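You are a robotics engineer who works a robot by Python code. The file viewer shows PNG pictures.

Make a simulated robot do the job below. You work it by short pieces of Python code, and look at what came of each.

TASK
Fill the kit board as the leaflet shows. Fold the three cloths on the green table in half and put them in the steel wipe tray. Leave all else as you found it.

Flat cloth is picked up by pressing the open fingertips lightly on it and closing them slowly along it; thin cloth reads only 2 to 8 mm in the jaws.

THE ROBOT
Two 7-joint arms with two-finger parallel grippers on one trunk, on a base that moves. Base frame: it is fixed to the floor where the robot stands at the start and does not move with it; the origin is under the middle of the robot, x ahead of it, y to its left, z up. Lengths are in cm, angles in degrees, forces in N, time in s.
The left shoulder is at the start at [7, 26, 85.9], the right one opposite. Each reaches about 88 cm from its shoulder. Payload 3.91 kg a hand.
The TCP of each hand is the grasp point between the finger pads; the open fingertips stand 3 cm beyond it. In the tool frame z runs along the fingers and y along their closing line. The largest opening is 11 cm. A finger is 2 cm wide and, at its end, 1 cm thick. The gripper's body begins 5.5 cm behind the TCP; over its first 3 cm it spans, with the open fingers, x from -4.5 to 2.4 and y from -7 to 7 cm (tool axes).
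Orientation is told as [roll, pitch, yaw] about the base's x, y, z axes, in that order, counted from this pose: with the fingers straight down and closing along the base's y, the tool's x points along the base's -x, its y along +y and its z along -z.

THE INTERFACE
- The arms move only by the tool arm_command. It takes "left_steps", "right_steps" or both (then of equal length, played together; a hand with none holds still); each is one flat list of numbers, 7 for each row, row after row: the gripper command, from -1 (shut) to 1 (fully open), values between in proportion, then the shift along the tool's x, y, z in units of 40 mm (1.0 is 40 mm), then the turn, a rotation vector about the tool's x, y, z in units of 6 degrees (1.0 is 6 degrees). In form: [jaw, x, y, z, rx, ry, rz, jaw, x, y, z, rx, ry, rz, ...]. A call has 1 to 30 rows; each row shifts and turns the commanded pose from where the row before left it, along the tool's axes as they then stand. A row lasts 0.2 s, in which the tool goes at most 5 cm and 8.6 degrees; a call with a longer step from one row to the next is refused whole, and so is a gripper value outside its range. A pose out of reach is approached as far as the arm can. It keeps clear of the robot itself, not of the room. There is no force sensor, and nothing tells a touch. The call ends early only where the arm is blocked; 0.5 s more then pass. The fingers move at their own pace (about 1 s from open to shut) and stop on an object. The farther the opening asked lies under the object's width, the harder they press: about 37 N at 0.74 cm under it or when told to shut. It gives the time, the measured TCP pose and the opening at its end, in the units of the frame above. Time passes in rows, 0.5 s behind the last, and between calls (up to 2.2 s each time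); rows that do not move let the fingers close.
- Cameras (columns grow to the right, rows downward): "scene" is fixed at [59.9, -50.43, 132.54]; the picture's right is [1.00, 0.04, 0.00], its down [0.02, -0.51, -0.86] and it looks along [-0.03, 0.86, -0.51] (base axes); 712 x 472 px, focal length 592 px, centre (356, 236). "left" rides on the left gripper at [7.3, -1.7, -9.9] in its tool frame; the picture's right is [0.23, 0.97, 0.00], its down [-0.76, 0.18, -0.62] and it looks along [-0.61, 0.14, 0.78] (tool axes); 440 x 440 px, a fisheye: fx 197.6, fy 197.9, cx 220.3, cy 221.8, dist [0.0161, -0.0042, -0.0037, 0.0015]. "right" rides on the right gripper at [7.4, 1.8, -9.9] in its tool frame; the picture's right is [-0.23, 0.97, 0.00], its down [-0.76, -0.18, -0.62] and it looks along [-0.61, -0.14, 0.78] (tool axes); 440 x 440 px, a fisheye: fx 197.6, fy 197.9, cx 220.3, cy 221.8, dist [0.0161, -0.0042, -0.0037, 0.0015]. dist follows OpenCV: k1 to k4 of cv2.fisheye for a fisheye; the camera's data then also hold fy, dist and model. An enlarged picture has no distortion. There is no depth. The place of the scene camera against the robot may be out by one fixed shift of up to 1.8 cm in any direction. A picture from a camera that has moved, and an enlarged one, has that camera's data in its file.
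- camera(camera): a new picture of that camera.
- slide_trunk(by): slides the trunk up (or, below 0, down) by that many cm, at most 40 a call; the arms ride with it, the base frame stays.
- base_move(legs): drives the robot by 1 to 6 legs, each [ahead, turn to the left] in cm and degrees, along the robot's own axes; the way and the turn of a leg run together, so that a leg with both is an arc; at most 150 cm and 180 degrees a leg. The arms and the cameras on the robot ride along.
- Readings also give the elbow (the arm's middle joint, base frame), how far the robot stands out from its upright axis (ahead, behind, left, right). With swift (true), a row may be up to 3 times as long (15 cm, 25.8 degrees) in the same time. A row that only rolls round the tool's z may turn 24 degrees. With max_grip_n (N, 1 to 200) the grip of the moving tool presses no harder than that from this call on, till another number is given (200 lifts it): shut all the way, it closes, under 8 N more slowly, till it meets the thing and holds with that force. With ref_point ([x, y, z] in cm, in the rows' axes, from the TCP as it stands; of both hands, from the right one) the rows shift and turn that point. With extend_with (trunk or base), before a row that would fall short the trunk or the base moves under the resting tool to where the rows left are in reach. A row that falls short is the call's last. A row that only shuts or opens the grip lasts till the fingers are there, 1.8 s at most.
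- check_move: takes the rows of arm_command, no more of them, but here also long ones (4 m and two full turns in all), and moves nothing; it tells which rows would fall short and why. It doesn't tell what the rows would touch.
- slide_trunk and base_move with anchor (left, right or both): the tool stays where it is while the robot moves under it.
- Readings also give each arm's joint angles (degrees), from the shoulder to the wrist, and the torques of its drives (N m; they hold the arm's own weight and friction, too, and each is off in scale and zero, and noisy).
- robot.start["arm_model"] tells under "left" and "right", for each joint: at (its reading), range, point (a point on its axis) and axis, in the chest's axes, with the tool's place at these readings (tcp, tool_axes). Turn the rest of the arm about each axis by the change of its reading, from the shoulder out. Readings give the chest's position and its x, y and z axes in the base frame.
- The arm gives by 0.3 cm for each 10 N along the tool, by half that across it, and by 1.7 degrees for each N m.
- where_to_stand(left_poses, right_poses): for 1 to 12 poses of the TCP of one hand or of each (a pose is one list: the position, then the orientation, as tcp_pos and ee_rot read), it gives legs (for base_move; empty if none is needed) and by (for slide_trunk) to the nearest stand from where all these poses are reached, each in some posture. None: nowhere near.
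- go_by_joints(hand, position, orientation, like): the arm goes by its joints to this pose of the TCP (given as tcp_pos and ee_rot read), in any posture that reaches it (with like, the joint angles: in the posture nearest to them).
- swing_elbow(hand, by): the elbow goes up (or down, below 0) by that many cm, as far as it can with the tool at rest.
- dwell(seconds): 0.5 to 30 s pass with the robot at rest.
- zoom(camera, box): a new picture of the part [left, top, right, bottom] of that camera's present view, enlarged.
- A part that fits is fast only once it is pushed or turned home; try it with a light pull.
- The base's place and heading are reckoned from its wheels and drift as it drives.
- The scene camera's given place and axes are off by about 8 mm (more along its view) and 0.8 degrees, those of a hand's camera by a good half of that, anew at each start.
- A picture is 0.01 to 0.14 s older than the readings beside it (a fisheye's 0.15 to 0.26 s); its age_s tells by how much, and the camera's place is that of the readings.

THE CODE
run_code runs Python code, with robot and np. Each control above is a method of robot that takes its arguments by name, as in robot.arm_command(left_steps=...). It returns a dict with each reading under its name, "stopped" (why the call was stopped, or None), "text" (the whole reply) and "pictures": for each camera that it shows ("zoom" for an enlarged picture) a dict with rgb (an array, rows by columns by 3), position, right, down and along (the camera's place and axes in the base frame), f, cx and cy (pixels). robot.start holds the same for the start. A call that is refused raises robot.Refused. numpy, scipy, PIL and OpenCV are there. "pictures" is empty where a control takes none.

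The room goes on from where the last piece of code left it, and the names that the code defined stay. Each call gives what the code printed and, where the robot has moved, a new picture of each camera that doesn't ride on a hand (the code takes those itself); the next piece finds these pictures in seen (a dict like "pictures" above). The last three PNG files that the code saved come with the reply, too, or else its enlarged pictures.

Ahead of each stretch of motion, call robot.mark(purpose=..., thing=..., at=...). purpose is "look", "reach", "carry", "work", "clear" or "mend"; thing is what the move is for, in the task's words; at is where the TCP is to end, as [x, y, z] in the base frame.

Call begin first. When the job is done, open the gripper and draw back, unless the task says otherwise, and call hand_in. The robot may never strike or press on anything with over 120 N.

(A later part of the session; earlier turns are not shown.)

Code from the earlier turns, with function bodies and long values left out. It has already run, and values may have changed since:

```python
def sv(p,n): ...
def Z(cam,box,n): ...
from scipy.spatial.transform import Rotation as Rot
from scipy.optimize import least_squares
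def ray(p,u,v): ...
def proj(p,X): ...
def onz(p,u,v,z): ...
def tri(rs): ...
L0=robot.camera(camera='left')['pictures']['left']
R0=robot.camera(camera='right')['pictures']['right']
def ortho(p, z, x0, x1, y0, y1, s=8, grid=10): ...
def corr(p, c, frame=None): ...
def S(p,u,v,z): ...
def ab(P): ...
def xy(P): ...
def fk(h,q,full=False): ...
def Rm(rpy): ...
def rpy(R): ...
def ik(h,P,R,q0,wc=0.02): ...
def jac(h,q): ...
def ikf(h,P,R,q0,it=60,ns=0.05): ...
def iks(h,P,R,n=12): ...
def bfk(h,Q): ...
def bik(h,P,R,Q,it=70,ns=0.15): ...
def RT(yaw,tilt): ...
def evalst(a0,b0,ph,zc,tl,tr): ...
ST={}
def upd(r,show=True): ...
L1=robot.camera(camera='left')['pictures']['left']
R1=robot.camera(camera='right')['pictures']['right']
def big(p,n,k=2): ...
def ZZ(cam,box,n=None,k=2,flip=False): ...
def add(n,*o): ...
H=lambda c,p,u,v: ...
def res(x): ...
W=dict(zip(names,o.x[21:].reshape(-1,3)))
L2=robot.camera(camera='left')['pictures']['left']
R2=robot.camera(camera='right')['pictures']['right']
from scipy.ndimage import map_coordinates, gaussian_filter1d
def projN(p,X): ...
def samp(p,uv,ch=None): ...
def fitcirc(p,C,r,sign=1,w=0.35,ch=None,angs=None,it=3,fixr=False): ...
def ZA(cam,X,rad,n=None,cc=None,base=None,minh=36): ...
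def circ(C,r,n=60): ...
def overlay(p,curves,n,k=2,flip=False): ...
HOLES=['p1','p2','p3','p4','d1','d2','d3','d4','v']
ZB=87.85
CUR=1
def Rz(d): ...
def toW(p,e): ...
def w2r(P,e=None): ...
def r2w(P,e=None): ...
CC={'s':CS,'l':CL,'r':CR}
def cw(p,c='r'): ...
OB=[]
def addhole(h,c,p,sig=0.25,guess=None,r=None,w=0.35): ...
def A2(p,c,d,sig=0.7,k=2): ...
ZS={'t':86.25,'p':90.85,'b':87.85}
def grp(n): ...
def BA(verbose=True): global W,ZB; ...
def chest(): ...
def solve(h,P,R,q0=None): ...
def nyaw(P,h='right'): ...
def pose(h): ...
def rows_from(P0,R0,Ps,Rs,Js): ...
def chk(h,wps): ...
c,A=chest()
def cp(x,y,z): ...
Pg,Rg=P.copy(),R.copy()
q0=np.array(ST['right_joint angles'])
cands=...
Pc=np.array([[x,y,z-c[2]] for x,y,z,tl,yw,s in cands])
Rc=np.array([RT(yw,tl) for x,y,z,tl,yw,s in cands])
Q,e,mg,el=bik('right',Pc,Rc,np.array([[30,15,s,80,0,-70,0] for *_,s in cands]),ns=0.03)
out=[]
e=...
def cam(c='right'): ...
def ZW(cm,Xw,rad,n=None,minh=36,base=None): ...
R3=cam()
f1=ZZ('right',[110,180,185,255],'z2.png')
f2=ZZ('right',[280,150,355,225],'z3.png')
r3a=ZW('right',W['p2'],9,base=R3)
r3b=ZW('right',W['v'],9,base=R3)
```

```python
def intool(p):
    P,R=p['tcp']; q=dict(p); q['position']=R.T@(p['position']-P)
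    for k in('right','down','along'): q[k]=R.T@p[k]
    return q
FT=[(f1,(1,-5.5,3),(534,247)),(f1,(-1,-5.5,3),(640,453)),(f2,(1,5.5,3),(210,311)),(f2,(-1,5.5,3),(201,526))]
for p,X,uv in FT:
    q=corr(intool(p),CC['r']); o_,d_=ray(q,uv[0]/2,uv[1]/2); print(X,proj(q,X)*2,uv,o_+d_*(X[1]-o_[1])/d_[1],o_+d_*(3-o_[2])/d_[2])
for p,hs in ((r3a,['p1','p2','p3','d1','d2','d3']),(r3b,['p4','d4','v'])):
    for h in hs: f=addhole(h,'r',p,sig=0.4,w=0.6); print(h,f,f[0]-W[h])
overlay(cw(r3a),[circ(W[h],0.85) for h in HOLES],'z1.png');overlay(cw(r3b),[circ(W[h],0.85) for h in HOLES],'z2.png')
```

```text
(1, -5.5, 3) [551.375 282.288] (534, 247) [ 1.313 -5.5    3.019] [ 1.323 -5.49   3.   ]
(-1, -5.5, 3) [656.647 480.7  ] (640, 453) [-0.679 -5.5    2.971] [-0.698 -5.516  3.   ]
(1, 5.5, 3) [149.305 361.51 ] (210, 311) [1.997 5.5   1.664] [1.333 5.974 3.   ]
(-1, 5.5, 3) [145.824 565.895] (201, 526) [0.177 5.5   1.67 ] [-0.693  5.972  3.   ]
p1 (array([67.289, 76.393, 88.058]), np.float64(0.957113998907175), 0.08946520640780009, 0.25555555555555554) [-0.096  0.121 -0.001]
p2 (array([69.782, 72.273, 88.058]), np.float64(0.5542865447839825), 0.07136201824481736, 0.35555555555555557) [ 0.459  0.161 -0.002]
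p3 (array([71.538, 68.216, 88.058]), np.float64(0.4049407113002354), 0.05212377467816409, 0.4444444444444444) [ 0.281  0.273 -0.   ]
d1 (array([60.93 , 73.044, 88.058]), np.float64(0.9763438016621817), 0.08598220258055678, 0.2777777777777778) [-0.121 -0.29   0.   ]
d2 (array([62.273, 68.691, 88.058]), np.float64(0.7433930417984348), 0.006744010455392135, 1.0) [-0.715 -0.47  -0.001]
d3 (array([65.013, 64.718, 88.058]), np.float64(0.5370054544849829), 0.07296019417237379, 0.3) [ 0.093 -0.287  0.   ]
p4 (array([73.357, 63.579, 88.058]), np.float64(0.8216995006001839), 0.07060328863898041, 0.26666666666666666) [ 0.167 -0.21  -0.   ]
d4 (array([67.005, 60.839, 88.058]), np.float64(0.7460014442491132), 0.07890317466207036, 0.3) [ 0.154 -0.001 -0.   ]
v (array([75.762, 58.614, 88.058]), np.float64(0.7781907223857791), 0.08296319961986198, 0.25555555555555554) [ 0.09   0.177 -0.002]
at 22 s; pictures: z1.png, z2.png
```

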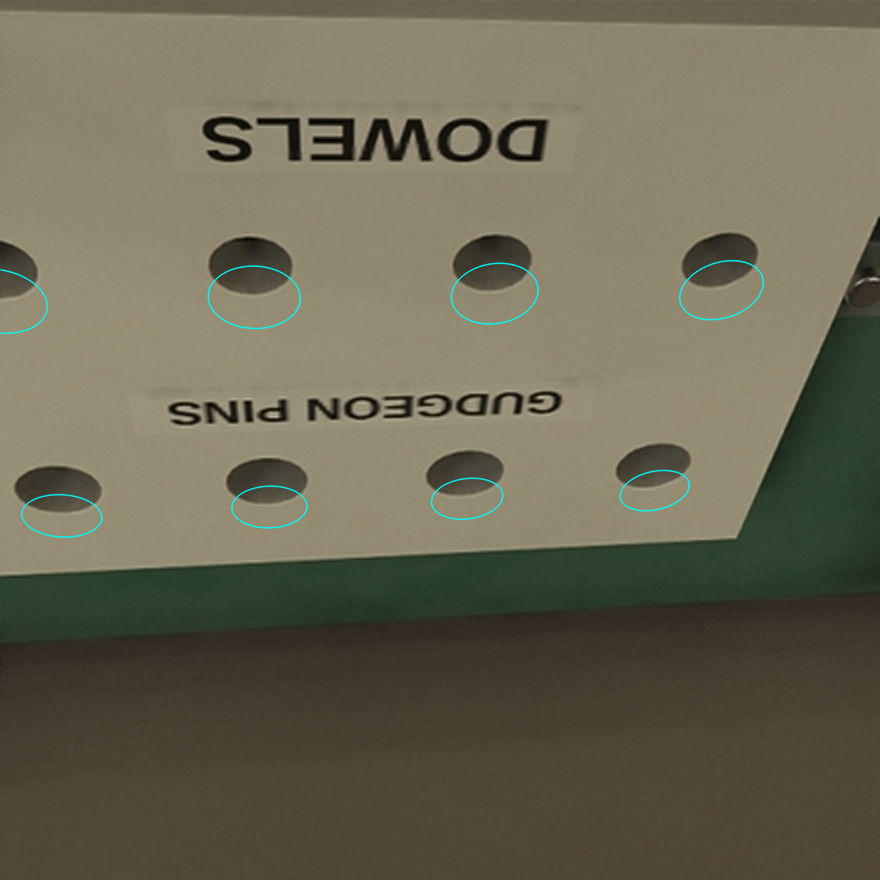

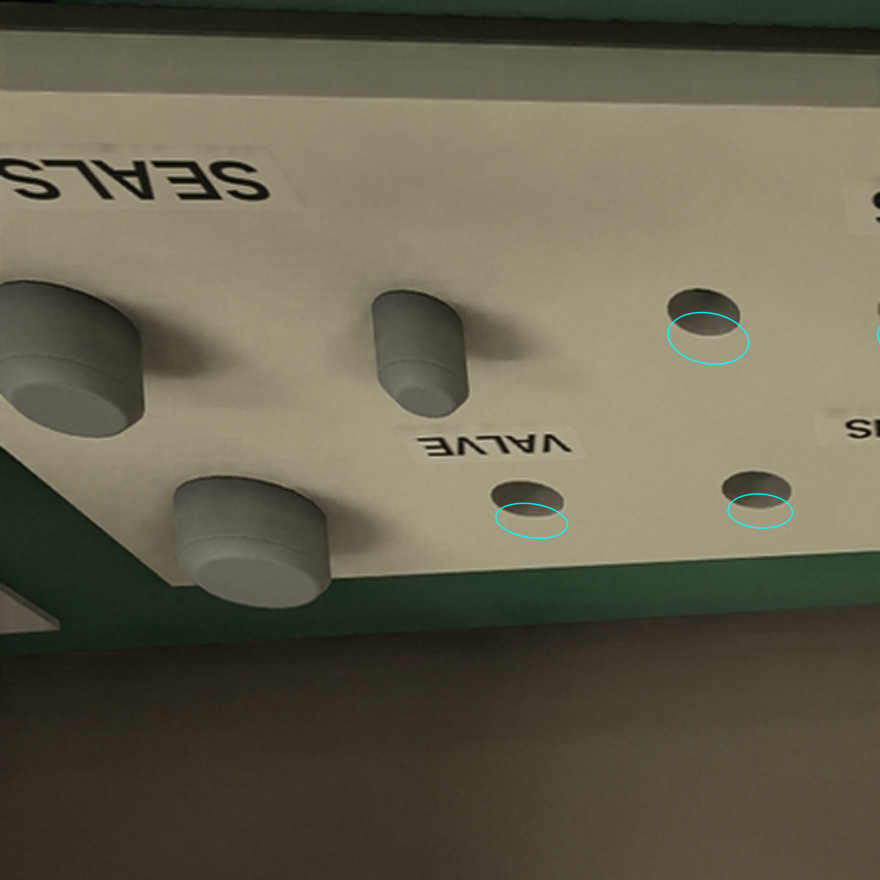

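```python
del OB[-9:]
for p,hs in ((r3a,dict(p1=(653,465),p2=(465,473),p3=(267,481),d1=(720,260),d2=(492,263),d3=(250,265))),(r3b,dict(p4=(756,490),d4=(703,312),v=(527,499)))):
    for h,(u,v) in hs.items(): f=addhole(h,'r',p,sig=0.4,guess=onz(cw(p),u/2,v/2,ZB)); print(h,f)
def ftres(C,zs,X):
    return np.concatenate([(projN(corr(intool(p),C['r']),np.array(P,float))-np.array(uv)/2)/3 for p,P,uv in FT])
EXTRA=[ftres]
o=BA(); print(ftres(CC,0,0)*3)
for n in ['pin4','pin1','p1','p4']: print(n,w2r(W[n]))
```

```text
p1 (array([66.543, 75.616, 88.058]), np.float64(0.885875509633181), 0.010407903293255805, 0.8666666666666667)
p2 (array([68.435, 71.559, 88.058]), np.float64(0.8869929212731438), 0.009483350819600556, 0.9111111111111111)
p3 (array([70.331, 67.498, 88.058]), np.float64(0.8870596482313157), 0.009201520892787252, 0.9777777777777777)
d1 (array([60.379, 72.759, 88.058]), np.float64(0.7440949890116092), 0.007463011678048748, 0.9444444444444444)
d2 (array([62.272, 68.691, 88.058]), np.float64(0.7429264608519093), 0.005721540601795638, 0.9888888888888889)
d3 (array([64.167, 64.629, 88.058]), np.float64(0.7448403838005018), 0.005491369135834645, 1.0)
p4 (array([72.239, 63.428, 88.058]), np.float64(0.886283044577856), 0.008973683276384481, 0.9111111111111111)
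d4 (array([66.067, 60.552, 88.058]), np.float64(0.7430131324610656), 0.006421166807481393, 0.9666666666666667)
v (array([74.663, 58.214, 88.058]), np.float64(0.8382933727661502), 0.011009813783216305, 0.8555555555555555)
CC {'s': array([ 0.837,  2.328,  1.281, -0.579, -0.198,  0.231]), 'l': array([-0.293,  0.295,  0.62 ,  0.059,  0.044, -0.456]), 'r': array([-0.347,  0.065,  0.716,  0.245,  0.22 ,  0.228])} 
sd r [0.036 0.037 0.061 0.077 0.095 0.097] 
ZS {'t': np.float64(85.99652582678767), 'p': np.float64(90.57942998278604), 'b': np.float64(87.64398303616743)} [0.088 0.084 0.08 ] 
EP {0: array([0., 0., 0.]), 1: array([-0.745,  0.178,  0.222])} cost 50.28377442523545 rms 0.5960311552922096 max 2.5300812604819662
[[-0.001  0.019 -0.004 -0.014  0.007 -0.007]
 [ 0.006  0.006 -0.003 -0.001 -0.02  -0.013]
 [-0.005 -0.012  0.011  0.016 -0.006 -0.001]
 [-0.006 -0.005 -0.018  0.021  0.003 -0.004]
 [ 0.017 -0.006 -0.004  0.014  0.057  0.   ]
 [-0.02  -0.008  0.004 -0.02  -0.018  0.018]]
[-0.107 -1.981  2.66   0.776 -1.108  0.089 -1.218  2.579]
pin4 [35.537 48.656 90.578]
pin1 [50.856 14.29  90.585]
p1 [66.745 76.46  87.644]
p4 [72.618 64.014 87.645]
at 22 s; pictures: none, as the robot has not moved
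```

```python
JAW={'left':11.,'right':11.}
def st(h):
    e=ST[h+'_ee_rot']; return np.r_[ST[h+'_tcp_pos'],e[2],-e[1],e[0]]
def SR(s): return Rm([s[5],-s[4],s[3]])
def mk(P,yaw,tilt,side=0): return np.r_[P,yaw,tilt,side]
def dense(S,blend):
    S=[np.array(s,float) for s in S]; out=[S[0]]
    L=lambda a,b:max(np.linalg.norm(a[:3]-b[:3]),np.linalg.norm(a[3:]-b[3:])*0.55,1e-6)
    for i in range(1,len(S)-1):
        bl=blend[i-1] if np.ndim(blend) else blend
        la,lb=L(S[i-1],S[i]),L(S[i],S[i+1])
        a=S[i]+(S[i-1]-S[i])*min(bl/la,0.5 if i>1 else 0.6); b=S[i]+(S[i+1]-S[i])*min(bl/lb,0.5 if i<len(S)-2 else 0.6)
        out+=[(1-t)**2*a+2*t*(1-t)*S[i]+t*t*b for t in np.linspace(0,1,9)]
    out.append(S[-1]); out=np.array(out); d=np.r_[0,np.cumsum([L(a,b) for a,b in zip(out[:-1],out[1:])])]
    return out,d
def profile(Ltot,v,acc,n=None):
    for m in ([n] if n else range(1,200)):
        k=np.arange(m); w=np.minimum(np.minimum((k+0.7)*acc,(m-k-0.3)*acc),v)
        if w.sum()>=Ltot: break
    return np.cumsum(w)/w.sum()
def plan(h,wps,v=4.2,acc=1.2,blend=4,n=None,s0=None):
    D,d=dense([st(h) if s0 is None else s0]+list(wps),blend); u=profile(d[-1],v,acc,n)*d[-1]
    return np.stack([np.interp(u,d,D[:,k]) for k in range(6)],1)
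def torows(h,S,jaw):
    J=np.full(len(S),JAW[h] if jaw is None else jaw,float) if np.ndim(jaw)==0 else np.array(jaw,float)
    P0,R0=pose(h); return rows_from(P0,R0,S[:,:3],[SR(s) for s in S],J/5.5-1),J[-1]
def run(h,S,jaw=None,check=True,show=True,**kw):
    rows,j=torows(h,S,jaw)
    if check:
        c=robot.check_move(**{h+'_steps':rows})['text']
        if 'fall short' in c and 'no row' not in c: raise RuntimeError(c)
    r=robot.arm_command(**{h+'_steps':rows},**kw); JAW[h]=j; upd(r,False)
    if show: print('t',r['time_s'],'n',len(S),'stop',r['stopped'],'err',st(h)-S[-1],'w',r[h+'_width'],'q',r[h+'_joint angles'],'chz',r['chest position'][2],'tq',r[h+'_joint torques'])
    return r
def go(h,wps,jaw=None,v=4.2,acc=1.2,blend=4,**kw): return run(h,plan(h,wps,v,acc,blend),jaw,**kw)
def at_tool(X,G,yaw,tilt): return mk(np.array(X)-RT(yaw,tilt)@np.array(G,float),yaw,tilt)
UP=lambda z:np.array([0,0,z,0,0,0.])
TL=15
g=at_tool(w2r(W['pin4'])-[0,0,1.0],[0,0,2],52,TL)
S=plan('right',[mk([41,54,102],50,28),g+UP(4.0)]); print(S)
print(robot.check_move(right_steps=torows('right',S,4)[0]))
```

```text
[[ 48.104  59.272 107.552  45.887  43.983  -0.187]
 [ 46.898  58.377 106.61   46.585  41.271  -0.155]
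 [ 44.984  56.956 105.114  47.694  36.964  -0.105]
 [ 42.527  55.104 103.154  49.089  31.436  -0.043]
 [ 40.247  53.178 101.057  50.194  26.307  -0.008]
 [ 38.168  51.182  98.82   50.98   21.631   0.   ]
 [ 36.606  49.629  97.068  51.52   18.121   0.   ]
 [ 35.623  48.651  95.964  51.86   15.91    0.   ]
 [ 35.218  48.249  95.51   52.     15.      0.   ]]
{'stopped': None, 'text': 'every row is in reach', 'every row is in reach': '', 'pictures': {}}
at 22 s; pictures: scene
```

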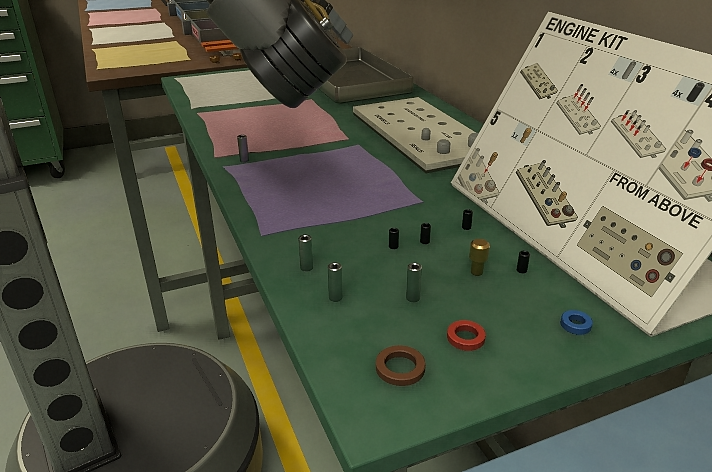

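```python
robot.mark(purpose='reach',thing='gudgeon pin',at=g[:3].tolist())
r=run('right',S,4.0)
R4=cam(); big(R4,'z1.png')
r4a=ZW('right',W['pin4']-[0,0,1.5],5.5,base=R4)
def pincurves(X,r,h): return [circ(X,r),circ(np.array(X)-[0,0,h],r)]
overlay(cw(r4a),pincurves(W['pin4'],0.8,4.6),'z2.png')
```

```text
t 24.5 n 9 stop None err [-0.098  0.031  0.05  -0.1   -0.1    0.   ] w 4.0 q [8.3, 30.0, -69.9, 133.9, 29.5, -101.0, 27.9] chz 140.45 tq [5.86, 2.28, 5.51, 6.87, -0.04, -0.11, -0.15]
at 25 s; pictures: scene, z1.png, z2.png
```

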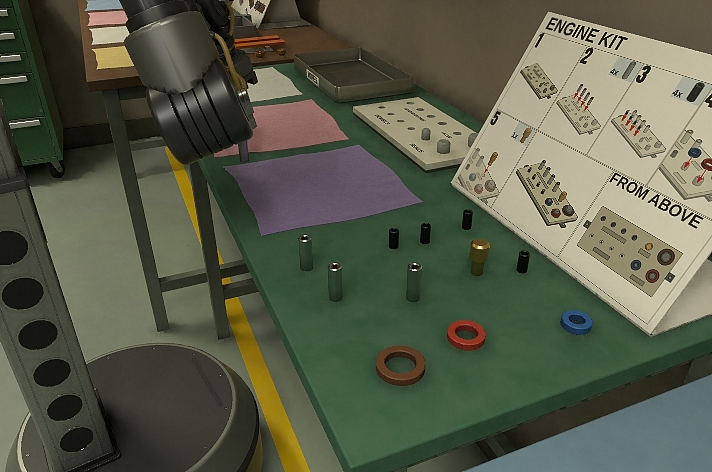

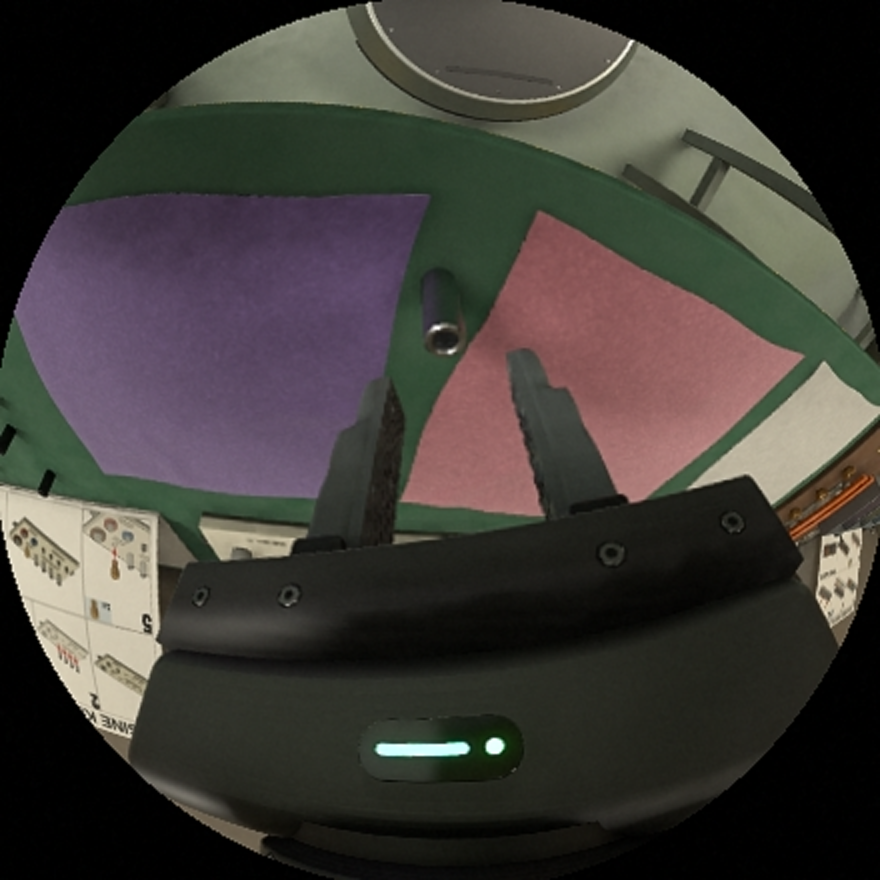

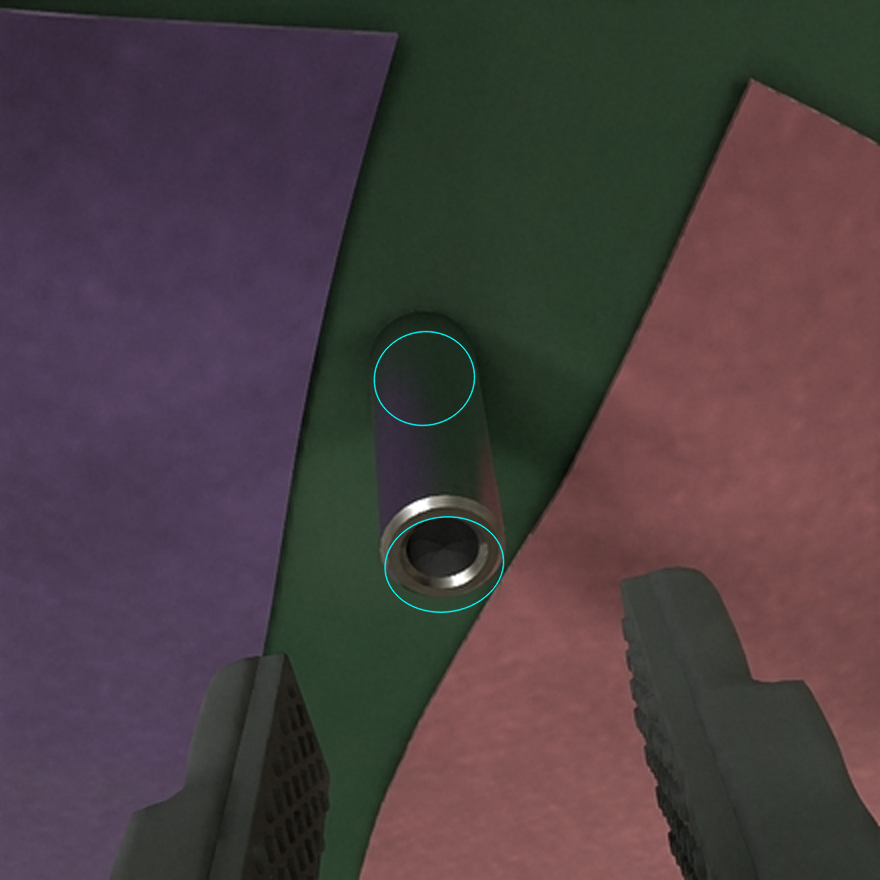

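```python
A2(r4a,'r',dict(pin4=(443,548),purpA=(397,34),pinkA=(751,79)),sig=1.0)
FT+=[(r4a,(1,-2,3),(287,654)),(r4a,(-1,-2,3),(329,785)),(r4a,(1,2,3),(620,581))]
o=BA(); print(ftres(CC,0,0)*3)
for n in ['pin4','pin1','p1','p4']: print(n,w2r(W[n]))
q=cw(r4a); print(onz(q,443.5/2,548.5/2,ZS['p']),W['pin4'])
r4b=ZW('right',W['pin4']-[0,0,1.8],3,base=R4,minh=30)
overlay(cw(r4b),[circ(W['pin4']-[0,0,dz],r) for dz,r in((0,0.7),(0.13,0.83),(4.47,0.83))],'z2.png')
```

```text
CC {'s': array([ 0.814,  2.366,  1.275, -0.583, -0.192,  0.242]), 'l': array([-0.248,  0.262,  0.636,  0.057,  0.029, -0.452]), 'r': array([-0.338,  0.069,  0.704,  0.291,  0.2  ,  0.222])} 
sd r [0.034 0.034 0.064 0.079 0.091 0.085] 
ZS {'t': np.float64(85.9317711885879), 'p': np.float64(90.52238789920946), 'b': np.float64(87.57800583851474)} [0.092 0.085 0.086] 
EP {0: array([0., 0., 0.]), 1: array([-0.776,  0.064,  0.236])} cost 55.30832592877026 rms 0.6134004758917556 max 2.5912511533683924
[[-0.003  0.012  0.005 -0.013  0.005 -0.009]
 [ 0.004 -0.004  0.003  0.005 -0.028 -0.021]
 [-0.002 -0.006  0.002  0.015 -0.005  0.   ]
 [-0.004  0.001 -0.019  0.005  0.009  0.003]
 [ 0.013 -0.011 -0.008  0.02   0.058  0.001]
 [-0.03  -0.039 -0.035  0.002 -0.026  0.015]
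 [ 0.005  0.13   0.02  -0.023  0.004  0.002]]
[ 0.037 -1.423  2.729  1.247 -1.717  0.725 -1.719  3.103  1.383 -2.146  3.038 -2.283 -2.059 -0.358]
pin4 [35.468 48.597 90.519]
pin1 [50.8   14.201 90.529]
p1 [66.694 76.409 87.578]
p4 [72.571 63.958 87.579]
[36.309 48.267 90.522] [36.443 48.384 90.519]
at 25 s; pictures: z2.png
```

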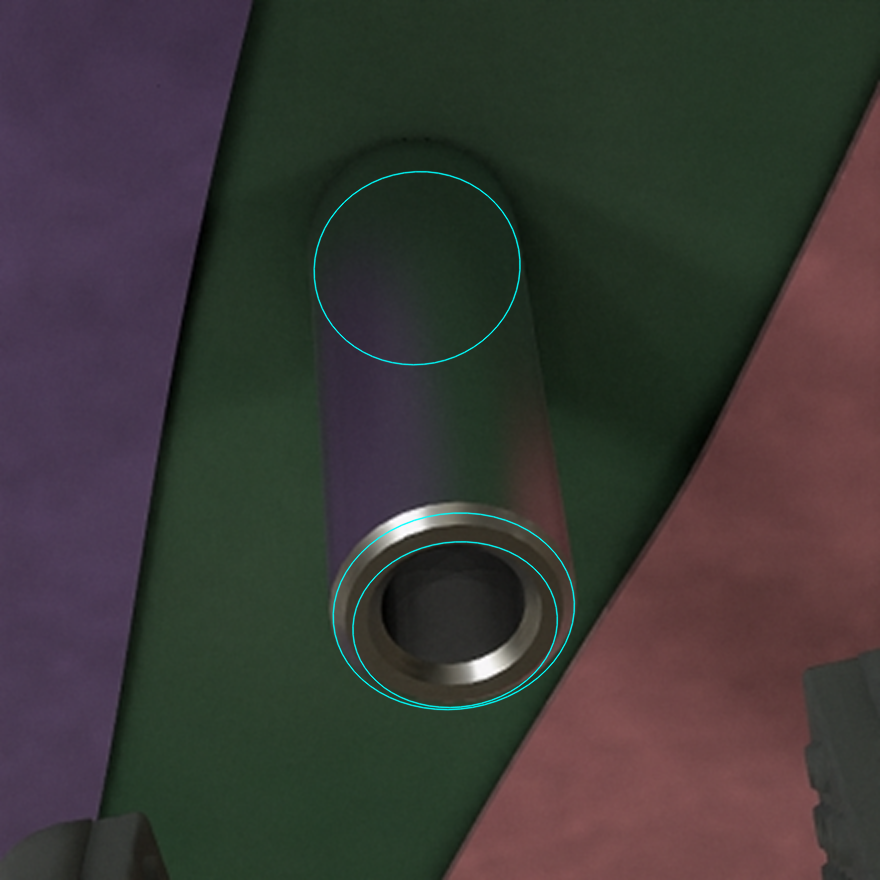

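```python
q=cw(r4b); Xp=onz(q,455/2,616/2,ZS['p']); print(Xp)
g=at_tool(w2r(Xp)-[0,0,1.0],[0,0,2],52,TL)
S=plan('right',[g],v=2,acc=0.8)
S=np.vstack([S,S[-1],S[-1]]); J=[4.0]*(len(S)-3)+[3,2,0]
robot.mark(purpose='reach',thing='gudgeon pin',at=g[:3].tolist())
r=run('right',S,J,max_grip_n=30)
R5=cam(); big(R5,'z1.png')
r5a=ZW('right',Xp-[0,0,2.4],3.2,'z2.png',base=R5,minh=30)
```

```text
[36.367 48.318 90.522]
t 26.8 n 7 stop None err [ 0.017  0.067  0.016 -0.1   -0.2    0.   ] w 1.59 q [3.4, 28.7, -67.6, 127.2, 33.7, -93.2, 20.8] chz 140.45 tq [5.85, 3.12, 4.41, 6.63, -0.22, -0.03, -0.08]
at 27 s; pictures: scene, z1.png, z2.png
```

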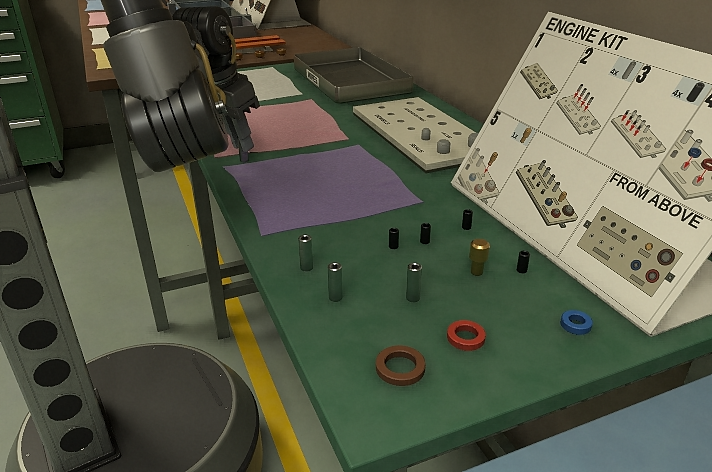

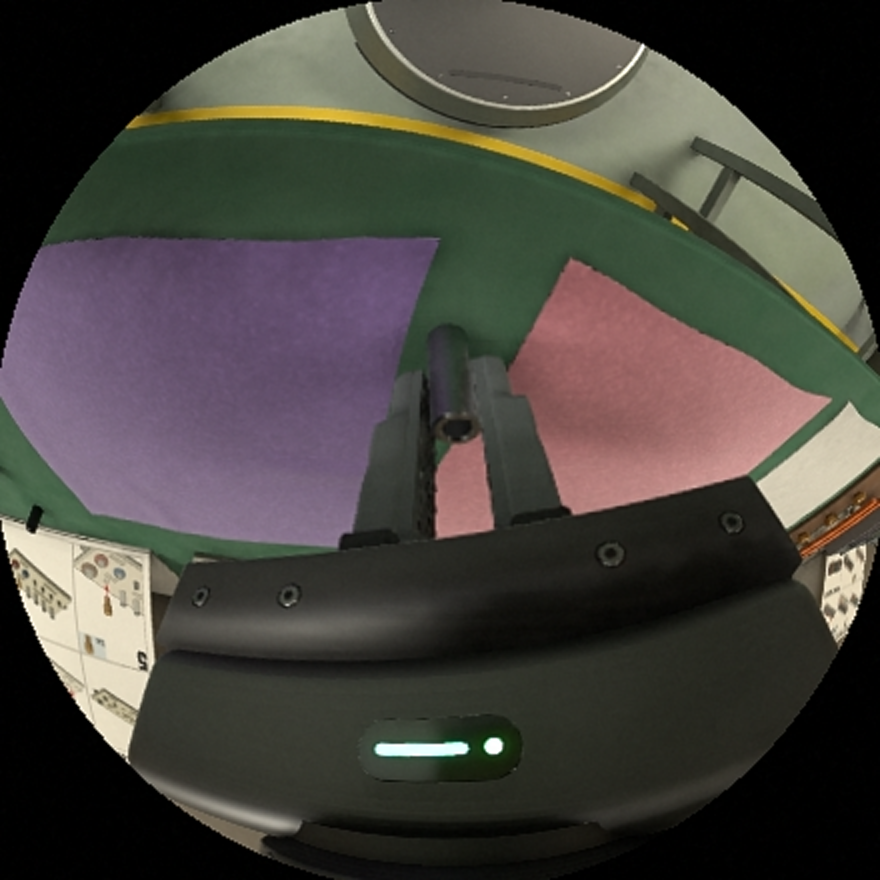

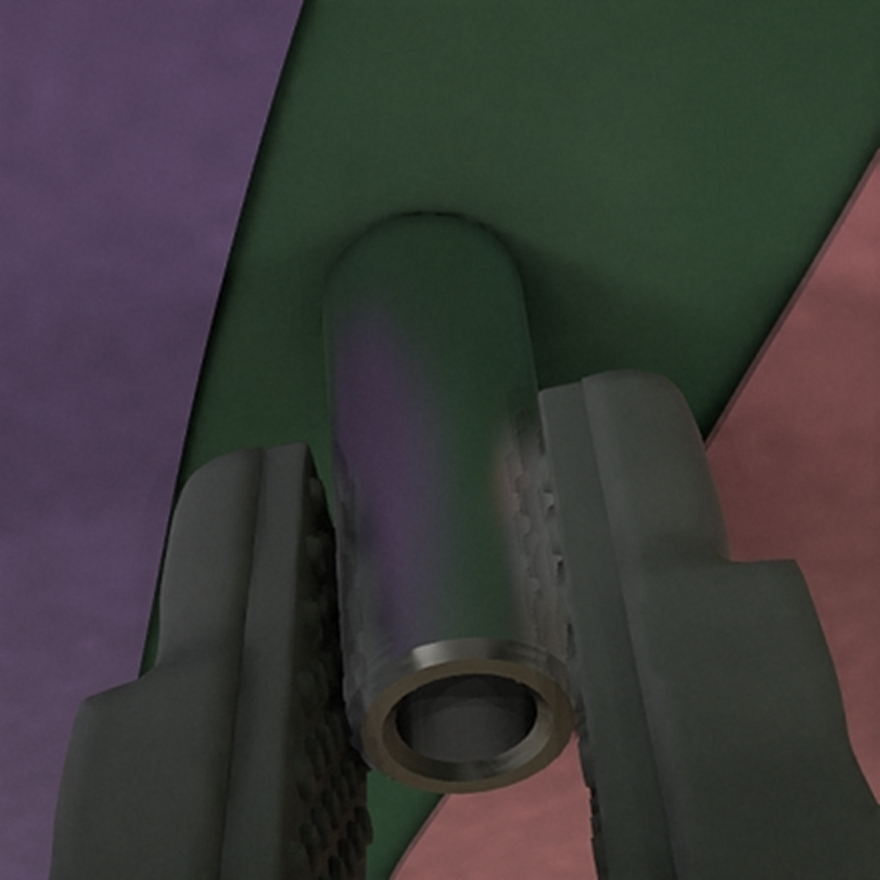

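```python
q5=cw(r5a); q4=cw(r4b)
print(tri([ray(q4,455/2,616/2),ray(q5,467/2,726/2)]))
print('bottom near edge',tri([ray(q4,420/2,137/2),ray(q5,428/2,212/2)]))
for z in (90.4,90.5,90.6):
    C=onz(q5,467/2,726/2,z); print(z,fitcirc(q5,C,0.72,sign=0,w=0.1), fitcirc(q4,onz(q4,455/2,616/2,z),0.72,sign=0,w=0.1))
C=onz(q5,467/2,726/2,90.52)
for r_,L_ in ((0.85,4.8),): overlay(q5,[circ(C-[0,0,dz],r) for dz,r in((0,0.73),(0.12,r_),(L_-0.12,r_),(L_,r_-0.12))],'z2.png')
P,R=pose('right'); print(R.T@(w2r(C)-P))
```

```text
(array([36.033, 48.002, 91.1  ]), [0.009717413439642384, 0.009717413439655839])
bottom near edge (array([35.145, 47.296, 87.186]), [0.013906081037832849, 0.013906081037843548])
90.4 (array([36.669, 48.653, 90.4  ]), np.float64(0.7644137687628245), 0.009358229454153488, 0.6444444444444445) (array([36.443, 48.391, 90.4  ]), np.float64(0.7520490852702281), 0.00815994088027533, 0.7777777777777778)
90.5 (array([36.581, 48.565, 90.5  ]), np.float64(0.7551961661275054), 0.00930141295608522, 0.6444444444444445) (array([36.387, 48.336, 90.5  ]), np.float64(0.7459872407318915), 0.008149302462567398, 0.7777777777777778)
90.6 (array([36.493, 48.477, 90.6  ]), np.float64(0.7459835519705065), 0.00876890345365744, 0.6333333333333333) (array([36.33, 48.28, 90.6 ]), np.float64(0.7401646751382057), 0.0089307514779014, 0.7777777777777778)
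[-0.448 -0.035  1.101]
at 27 s; pictures: z2.png
```

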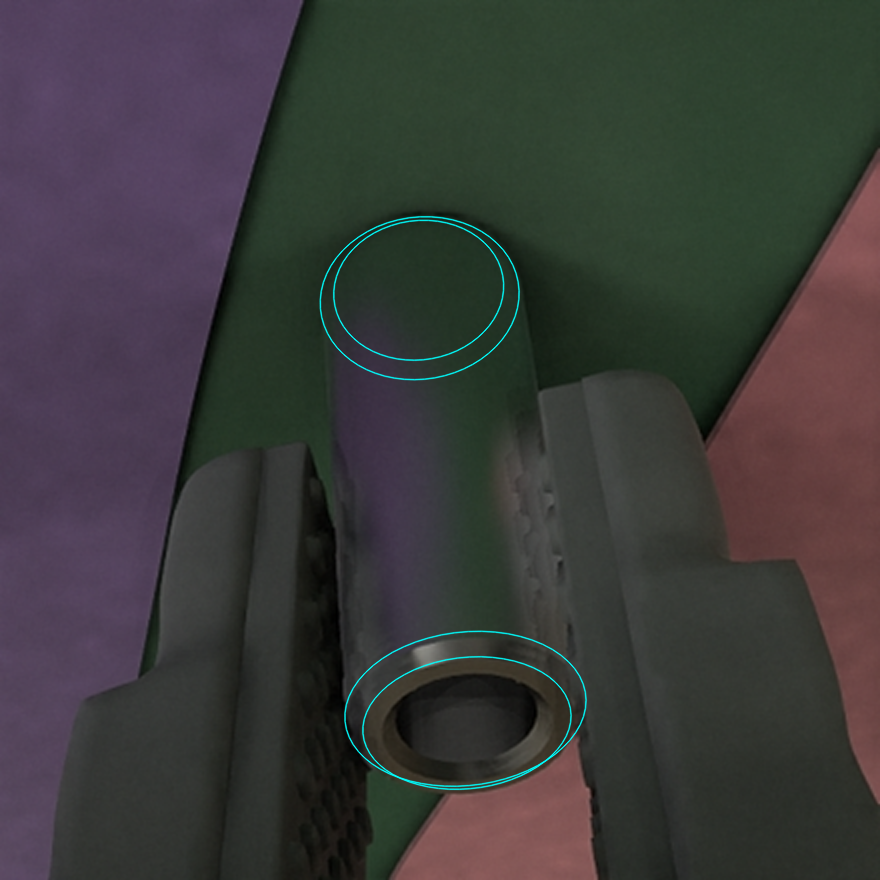

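```python
r5b=ZW('right',(W['purpA']+W['pinkA'])/2,4,'z1.png',base=R5,minh=30)
for n in('purpA','pinkA'): print(n,W[n],projN(cw(r5b),W[n])*2,projN(cw(r4a),W[n])*2)
print(r4a['age_s'],r4b['age_s'],r4a['position'],r4b['position'],R4['position'],r5a['position'],intool(r4a)['position'],intool(r5a)['position'])
sc=ZW('scene',W['pin4'],5,'z2.png')
```

```text
purpA [33.183 45.324 85.94 ] [186.916 522.517] [397.464  47.529]
pinkA [30.665 49.356 85.948] [571.998 562.708] [752.568  90.783]
0.196 0.196 [ 27.85  41.57 103.11] [ 27.85  41.57 103.11] [ 27.85  41.57 103.11] [27.81 41.47 99.01] [ 7.496  1.581 -9.807] [ 7.53   1.582 -9.788]
at 27 s; pictures: z1.png, z2.png
```

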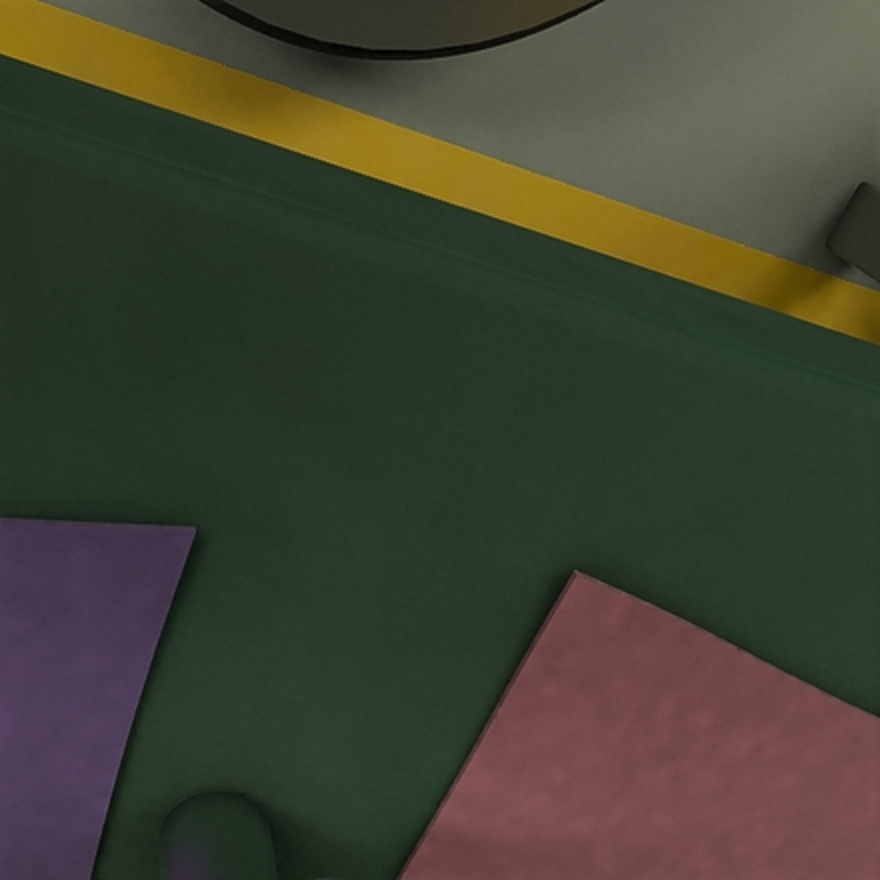

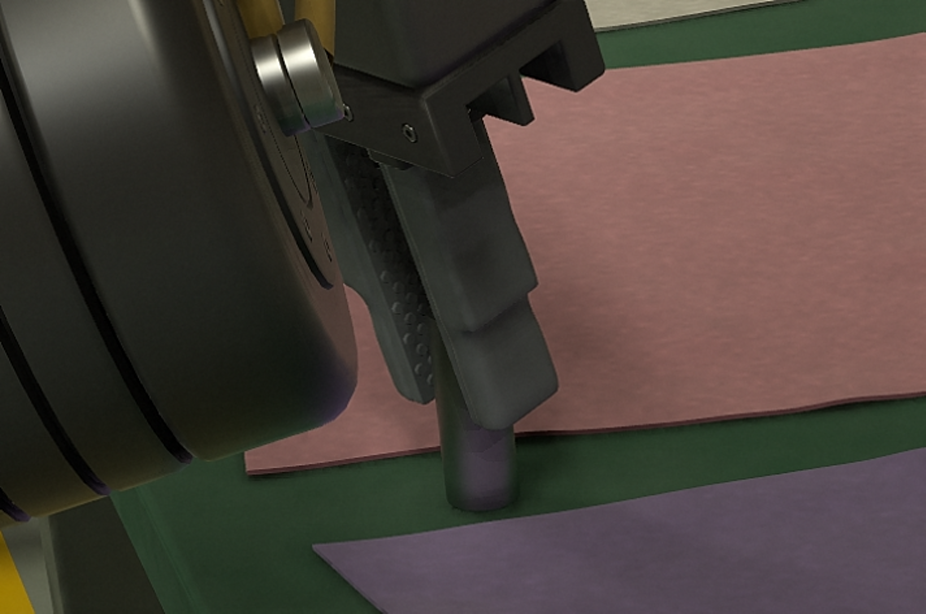

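```python
def it2(p,P,e):
    R=Rm(e); A=np.stack([p['right'],p['down'],p['along']],1); return R.T@(p['position']-np.array(P)),(R.T@A)
ref=it2(R0,[31.36,-4.29,108.23],[0,0,0])
for n,p,P,e in [('R0',R0,[31.36,-4.29,108.23],[0,0,0]),('R1',R1,[31.45,-4.27,162.66],[0,0,0]),('R2',R2,[32.15,57.46,162.71],[0,0,35.3]),('R3',R3,[48.6,59.64,107.94],[-0.2,-45.1,45.6]),('R4',R4,r4a['tcp'][0],rpy(r4a['tcp'][1])),('R5',R5,r5a['tcp'][0],rpy(r5a['tcp'][1]))]:
    a,b=it2(p,P,e); print(n,a,'base-frame diff',Rm(e)@(a-ref[0]),'rot',np.degrees(Rot.from_matrix(b@ref[1].T).as_rotvec()),p['age_s'])
for n,p,P,e in [('L0',L0,[48.05,41.2,99.74],[0,0,0]),('L1',L1,[48.15,41.24,154.13],[0,0.1,0]),('L2',L2,[19.57,104.26,154.26],[0,0,35.3])]: print(n,it2(p,P,e)[0])
rr=robot.camera(camera='right'); print(rr['text'],rr.keys()); print(ST['right_tcp_pos'],ST['right_ee_rot'],ST['chest position'],ST['chest axes'])
c,A=chest(); p,r_=fk('right',ST['right_joint angles']); print(c+A@p,rpy(A@r_))
```

```text
R0 [ 7.44  1.76 -9.78] base-frame diff [0. 0. 0.] rot [-0.  0. -0.] 0.195
R1 [ 7.44  1.81 -9.76] base-frame diff [ 0.    0.05 -0.02] rot [0.016 0.068 0.026] 0.223
R2 [ 7.564  1.777 -9.74 ] base-frame diff [-0.111 -0.057 -0.04 ] rot [0.055 0.086 0.048] 0.213
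R3 [ 7.531  1.572 -9.858] base-frame diff [ 0.05  -0.217 -0.009] rot [ 0.118  0.062 -0.076] 0.205
R4 [ 7.496  1.581 -9.807] base-frame diff [ 0.103 -0.159  0.012] rot [ 0.185  0.168 -0.022] 0.196
R5 [ 7.53   1.582 -9.788] base-frame diff [ 0.085 -0.179 -0.015] rot [ 0.159  0.101 -0.037] 0.194
L0 [ 7.31 -1.66 -9.92]
L1 [ 7.307 -1.65  -9.917]
L2 [ 7.309 -1.601 -9.91 ]
taken dict_keys(['stopped', 'text', 'taken', 'pictures'])
[35.09, 48.19, 91.47] [0.0, -14.8, 51.9] [4.03, 42.93, 140.45] [[0.8165, 0.5774, -0.0001], [-0.5774, 0.8165, 0.0], [0.0, 0.0001, 1.0]]
[35.037 48.196 91.494] [  0.071 -14.836  51.877]
at 27 s; pictures: none, as the robot has not moved
```

```python
P,R=pose('right'); ZT=85.75
HELD=dict(bot=R.T@(w2r([C[0],C[1],ZT])-P),ax=R.T@np.array([0,0,1.]),r=0.85,L=4.8,tilt=st('right')[4]); print(HELD)
def over(hole,dz,yaw): return at_tool(w2r(W[hole])+[0,0,dz],HELD['bot'],yaw,HELD['tilt'])
s0=st('right'); e=over('p1',0.7,40)
S=plan('right',[s0+UP(5.5),e+UP(3),e],blend=3); print(S)
robot.mark(purpose='carry',thing='gudgeon pin',at=(e[:3]-[0,0,2]).tolist())
r=run('right',S)
R6=cam(); big(R6,'z1.png')
r6a=ZW('right',W['p1']+[0,0,1.5],3.5,'z2.png',base=R6,minh=30)
s6=ZW('scene',W['p1']+[0,0,1],3,'z3.png')
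```

```text
{'bot': array([ 0.77 , -0.035,  5.713]), 'ax': array([-0.255, -0.   , -0.967]), 'r': 0.85, 'L': 4.8, 'tilt': np.float64(14.8)}
[[35.09  48.19  92.278 51.9   14.8    0.   ]
 [35.103 48.202 94.241 51.895 14.8    0.   ]
 [36.25  49.229 96.724 51.455 14.8    0.   ]
 [39.239 51.904 96.974 50.309 14.8    0.   ]
 [42.25  54.601 96.976 49.155 14.8    0.   ]
 [45.261 57.297 96.979 48.    14.8    0.   ]
 [48.272 59.993 96.982 46.845 14.8    0.   ]
 [51.284 62.689 96.985 45.691 14.8    0.   ]
 [54.295 65.385 96.987 44.536 14.8    0.   ]
 [57.306 68.081 96.99  43.381 14.8    0.   ]
 [60.317 70.777 96.993 42.227 14.8    0.   ]
 [63.328 73.473 96.996 41.072 14.8    0.   ]
 [65.593 75.501 96.519 40.204 14.8    0.   ]
 [66.124 75.976 94.806 40.    14.8    0.   ]
 [66.124 75.976 93.998 40.    14.8    0.   ]]
t 31.1 n 15 stop None err [-0.074  0.004  0.162  0.2    0.1    0.3  ] w 1.58 q [45.0, -10.6, -14.3, 42.8, 0.9, -74.0, 12.0] chz 140.48 tq [23.18, -4.15, 2.63, 7.99, -0.15, 0.02, -0.1]
at 31 s; pictures: scene, z1.png, z2.png, z3.png
```

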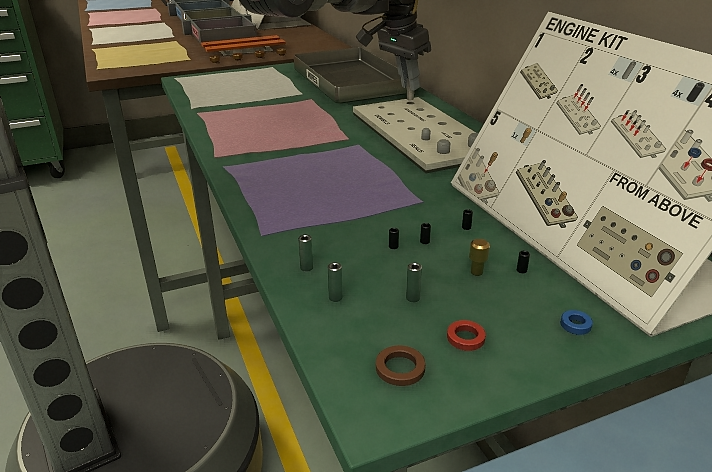

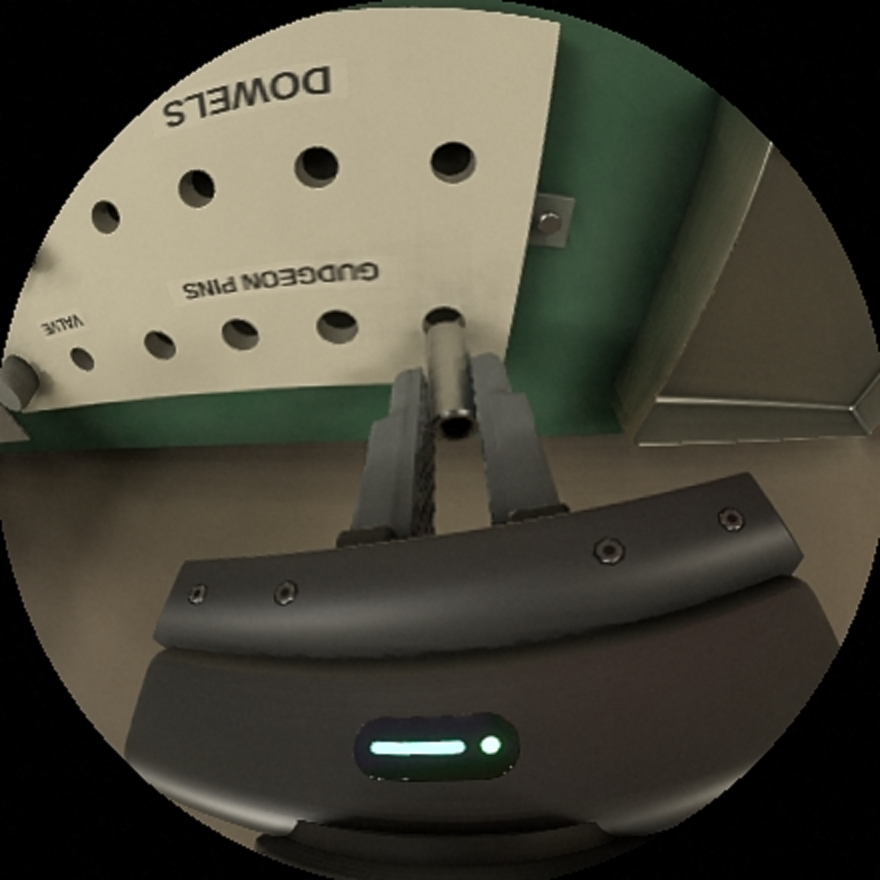

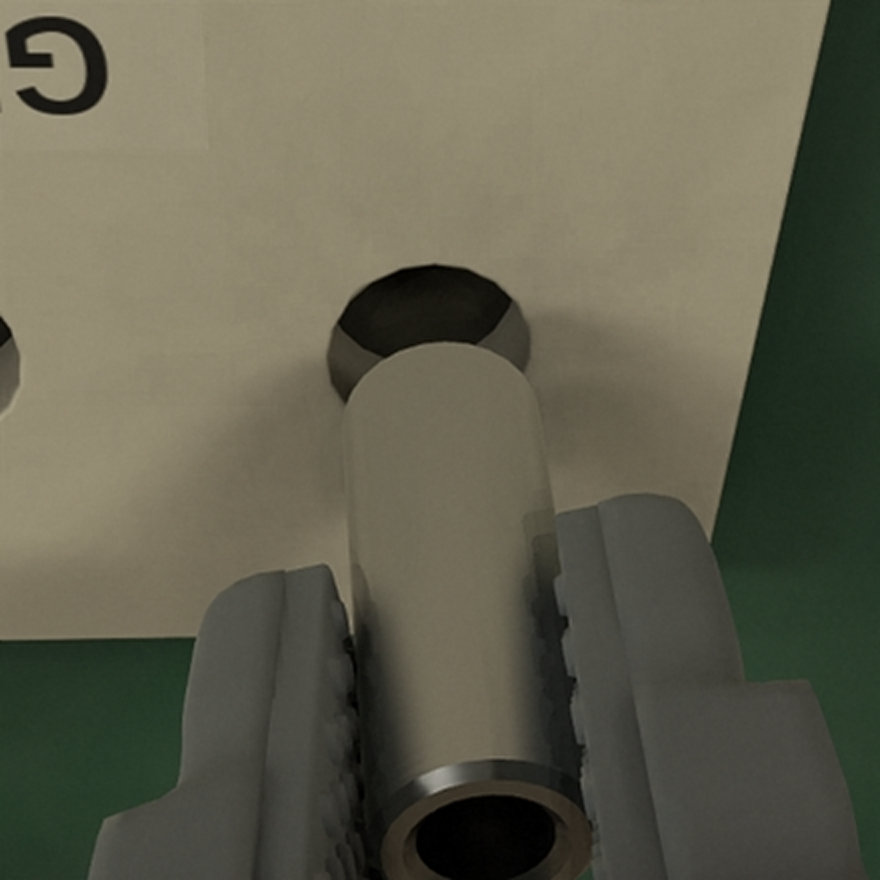

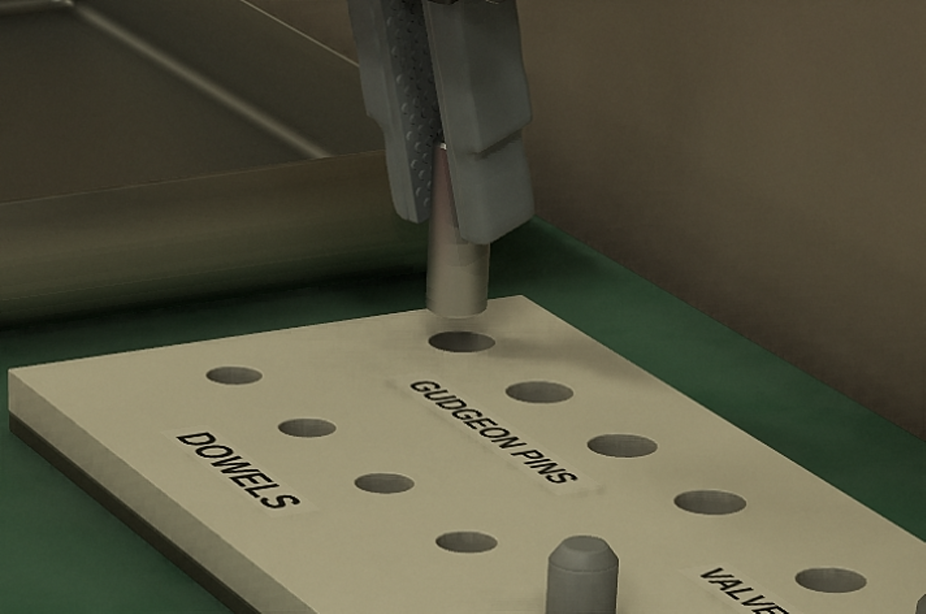

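```python
from scipy.optimize import minimize
from scipy.ndimage import gaussian_filter
HR={'p':0.9,'d':0.75,'v':0.85}
def loc(base,holes,show=True):
    # camera correction (world shift + small turn) from the seen holes
    L=[]
    for h in holes:
        p=ZW('right',W[h],2.2,base=base,minh=20); q=cw(p); f=fitcirc(q,[W[h][0],W[h][1],ZB],HR[h[0]],w=0.45)
        if f is None or f[3]<0.6 or abs(f[1]-HR[h[0]])>0.05: print('skip',h,f); continue
        L.append((q,h,projN(q,f[0]),f))
    def ap(q,x):
        q=dict(q); R=Rot.from_rotvec(np.radians(x[3:])).as_matrix(); q['position']=q['position']+x[:3]
        for k in('right','down','along'): q[k]=R@q[k]
        return q
    def res(x): return np.concatenate([(onz(ap(q,x),*uv,ZB)-W[h])[:2]/0.012 for q,h,uv,f in L]+[x[:3]/0.3,x[3:]/0.2])
    o=least_squares(res,np.zeros(6),loss='soft_l1')
    if show: print('loc',o.x,'res cm',np.abs(o.fun[:-6]).max()*0.012,[round(l[3][1],3) for l in L])
    return lambda p: ap(cw(p),o.x)
def silh(q,B,r,h0,h1,ax=np.array([0,0,1.]),arc=True,span=80):
    v=q['position']-B; v=v-ax*(v@ax); d=np.linalg.norm(v); u=v/d; w=np.cross(ax,u); a=np.arccos(r/d); out=[]
    for s in(1,-1): out.append(B+r*(np.cos(a)*u+s*np.sin(a)*w)+np.linspace(h0,h1,25)[:,None]*ax)
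    if arc:
        A=np.radians(np.linspace(-span,span,41))[:,None]; out.append(B+h0*ax+r*(np.cos(A)*u+np.sin(A)*w))
    return out
def edgemap(p,s=1.0):
    g=p['rgb'].astype(float); return [np.stack([gaussian_filter(g[...,k],s,order=o) for k in range(3)],-1) for o in((0,1),(1,0))]
def escore(q,E,curves):
    t=0
    for c in curves:
        uv=projN(q,c); T=np.gradient(uv,axis=0); N=np.c_[T[:,1],-T[:,0]]; N/=np.linalg.norm(N,axis=1,keepdims=True)
        g=np.stack([map_coordinates(E[0][...,k],[uv[:,1]-.5,uv[:,0]-.5],order=1)*N[:,0]+map_coordinates(E[1][...,k],[uv[:,1]-.5,uv[:,0]-.5],order=1)*N[:,1] for k in range(3)],1)
        t+=np.sqrt(np.linalg.norm(g,axis=1)+0.3).mean()
    return t
def fitpin(qs,B0,r,h0,h1s,rng_=0.3,freer=False):
    B=np.array(B0,float); Es={s:[edgemap(q,s) for q in qs] for s in(2.5,1.0)}
    def f(x,s): return -sum(escore(q,E,silh(q,x[:3],x[3] if freer else r,h0,h1)) for q,E,h1 in zip(qs,Es[s],h1s))
    g=np.arange(-rng_,rng_+.01,0.1); cand=sorted([(f(np.r_[B+[a,b,c],r],2.5),a,b,c) for a in g for b in g for c in g])[:4]; best=None
    for cd in cand:
        x=np.r_[B+cd[1:],r]
        for s in(2.5,1.0): o=minimize(f,x,args=(s,),method='Nelder-Mead',options=dict(initial_simplex=x+np.vstack([np.zeros(4),np.eye(4)*0.03]),xatol=0.002,fatol=1e-3)); x=o.x
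        if best is None or o.fun<best[1]: best=(x,o.fun)
    return best
def heldB(): P,R=pose('right'); return r2w(P+R@HELD['bot'])
F=loc(R6,['p2','p3','p4','d1','d2','d3'])
qh=F(r6a); qs=cw(s6,'s')
fs=fitcirc(qs,W['p1'],0.9); print('scene hole',fs,fs[0]-W['p1'])
qs['position']=qs['position']-(fs[0]-W['p1'])
x,sc_=fitpin([qh,qs],heldB(),0.83,0.12,[1.6,1.4],freer=True); print(x,sc_,'held',heldB(),'offset',x[:3]-W['p1'])
overlay(qh,silh(qh,x[:3],x[3],0.12,4.6)+[circ(W['p1'],0.9)],'z1.png'); overlay(qs,silh(qs,x[:3],x[3],0.12,4.6)+[circ(W['p1'],0.9)],'z2.png')
```

```text
loc [-0.066 -0.086  0.236  0.016 -0.062  0.026] res cm 0.004018997627966314 [np.float64(0.896), np.float64(0.898), np.float64(0.901), np.float64(0.746), np.float64(0.752), np.float64(0.754)]
scene hole (array([67.8  , 76.093, 87.578]), np.float64(0.9249735264946386), 0.012298431623985029, 0.7444444444444445) [0.016 0.026 0.   ]
[67.595 75.979 88.781  0.846] -20.710663259412108 held [67.697 76.102 88.441] offset [-0.189 -0.088  1.203]
at 31 s; pictures: z1.png, z2.png
```

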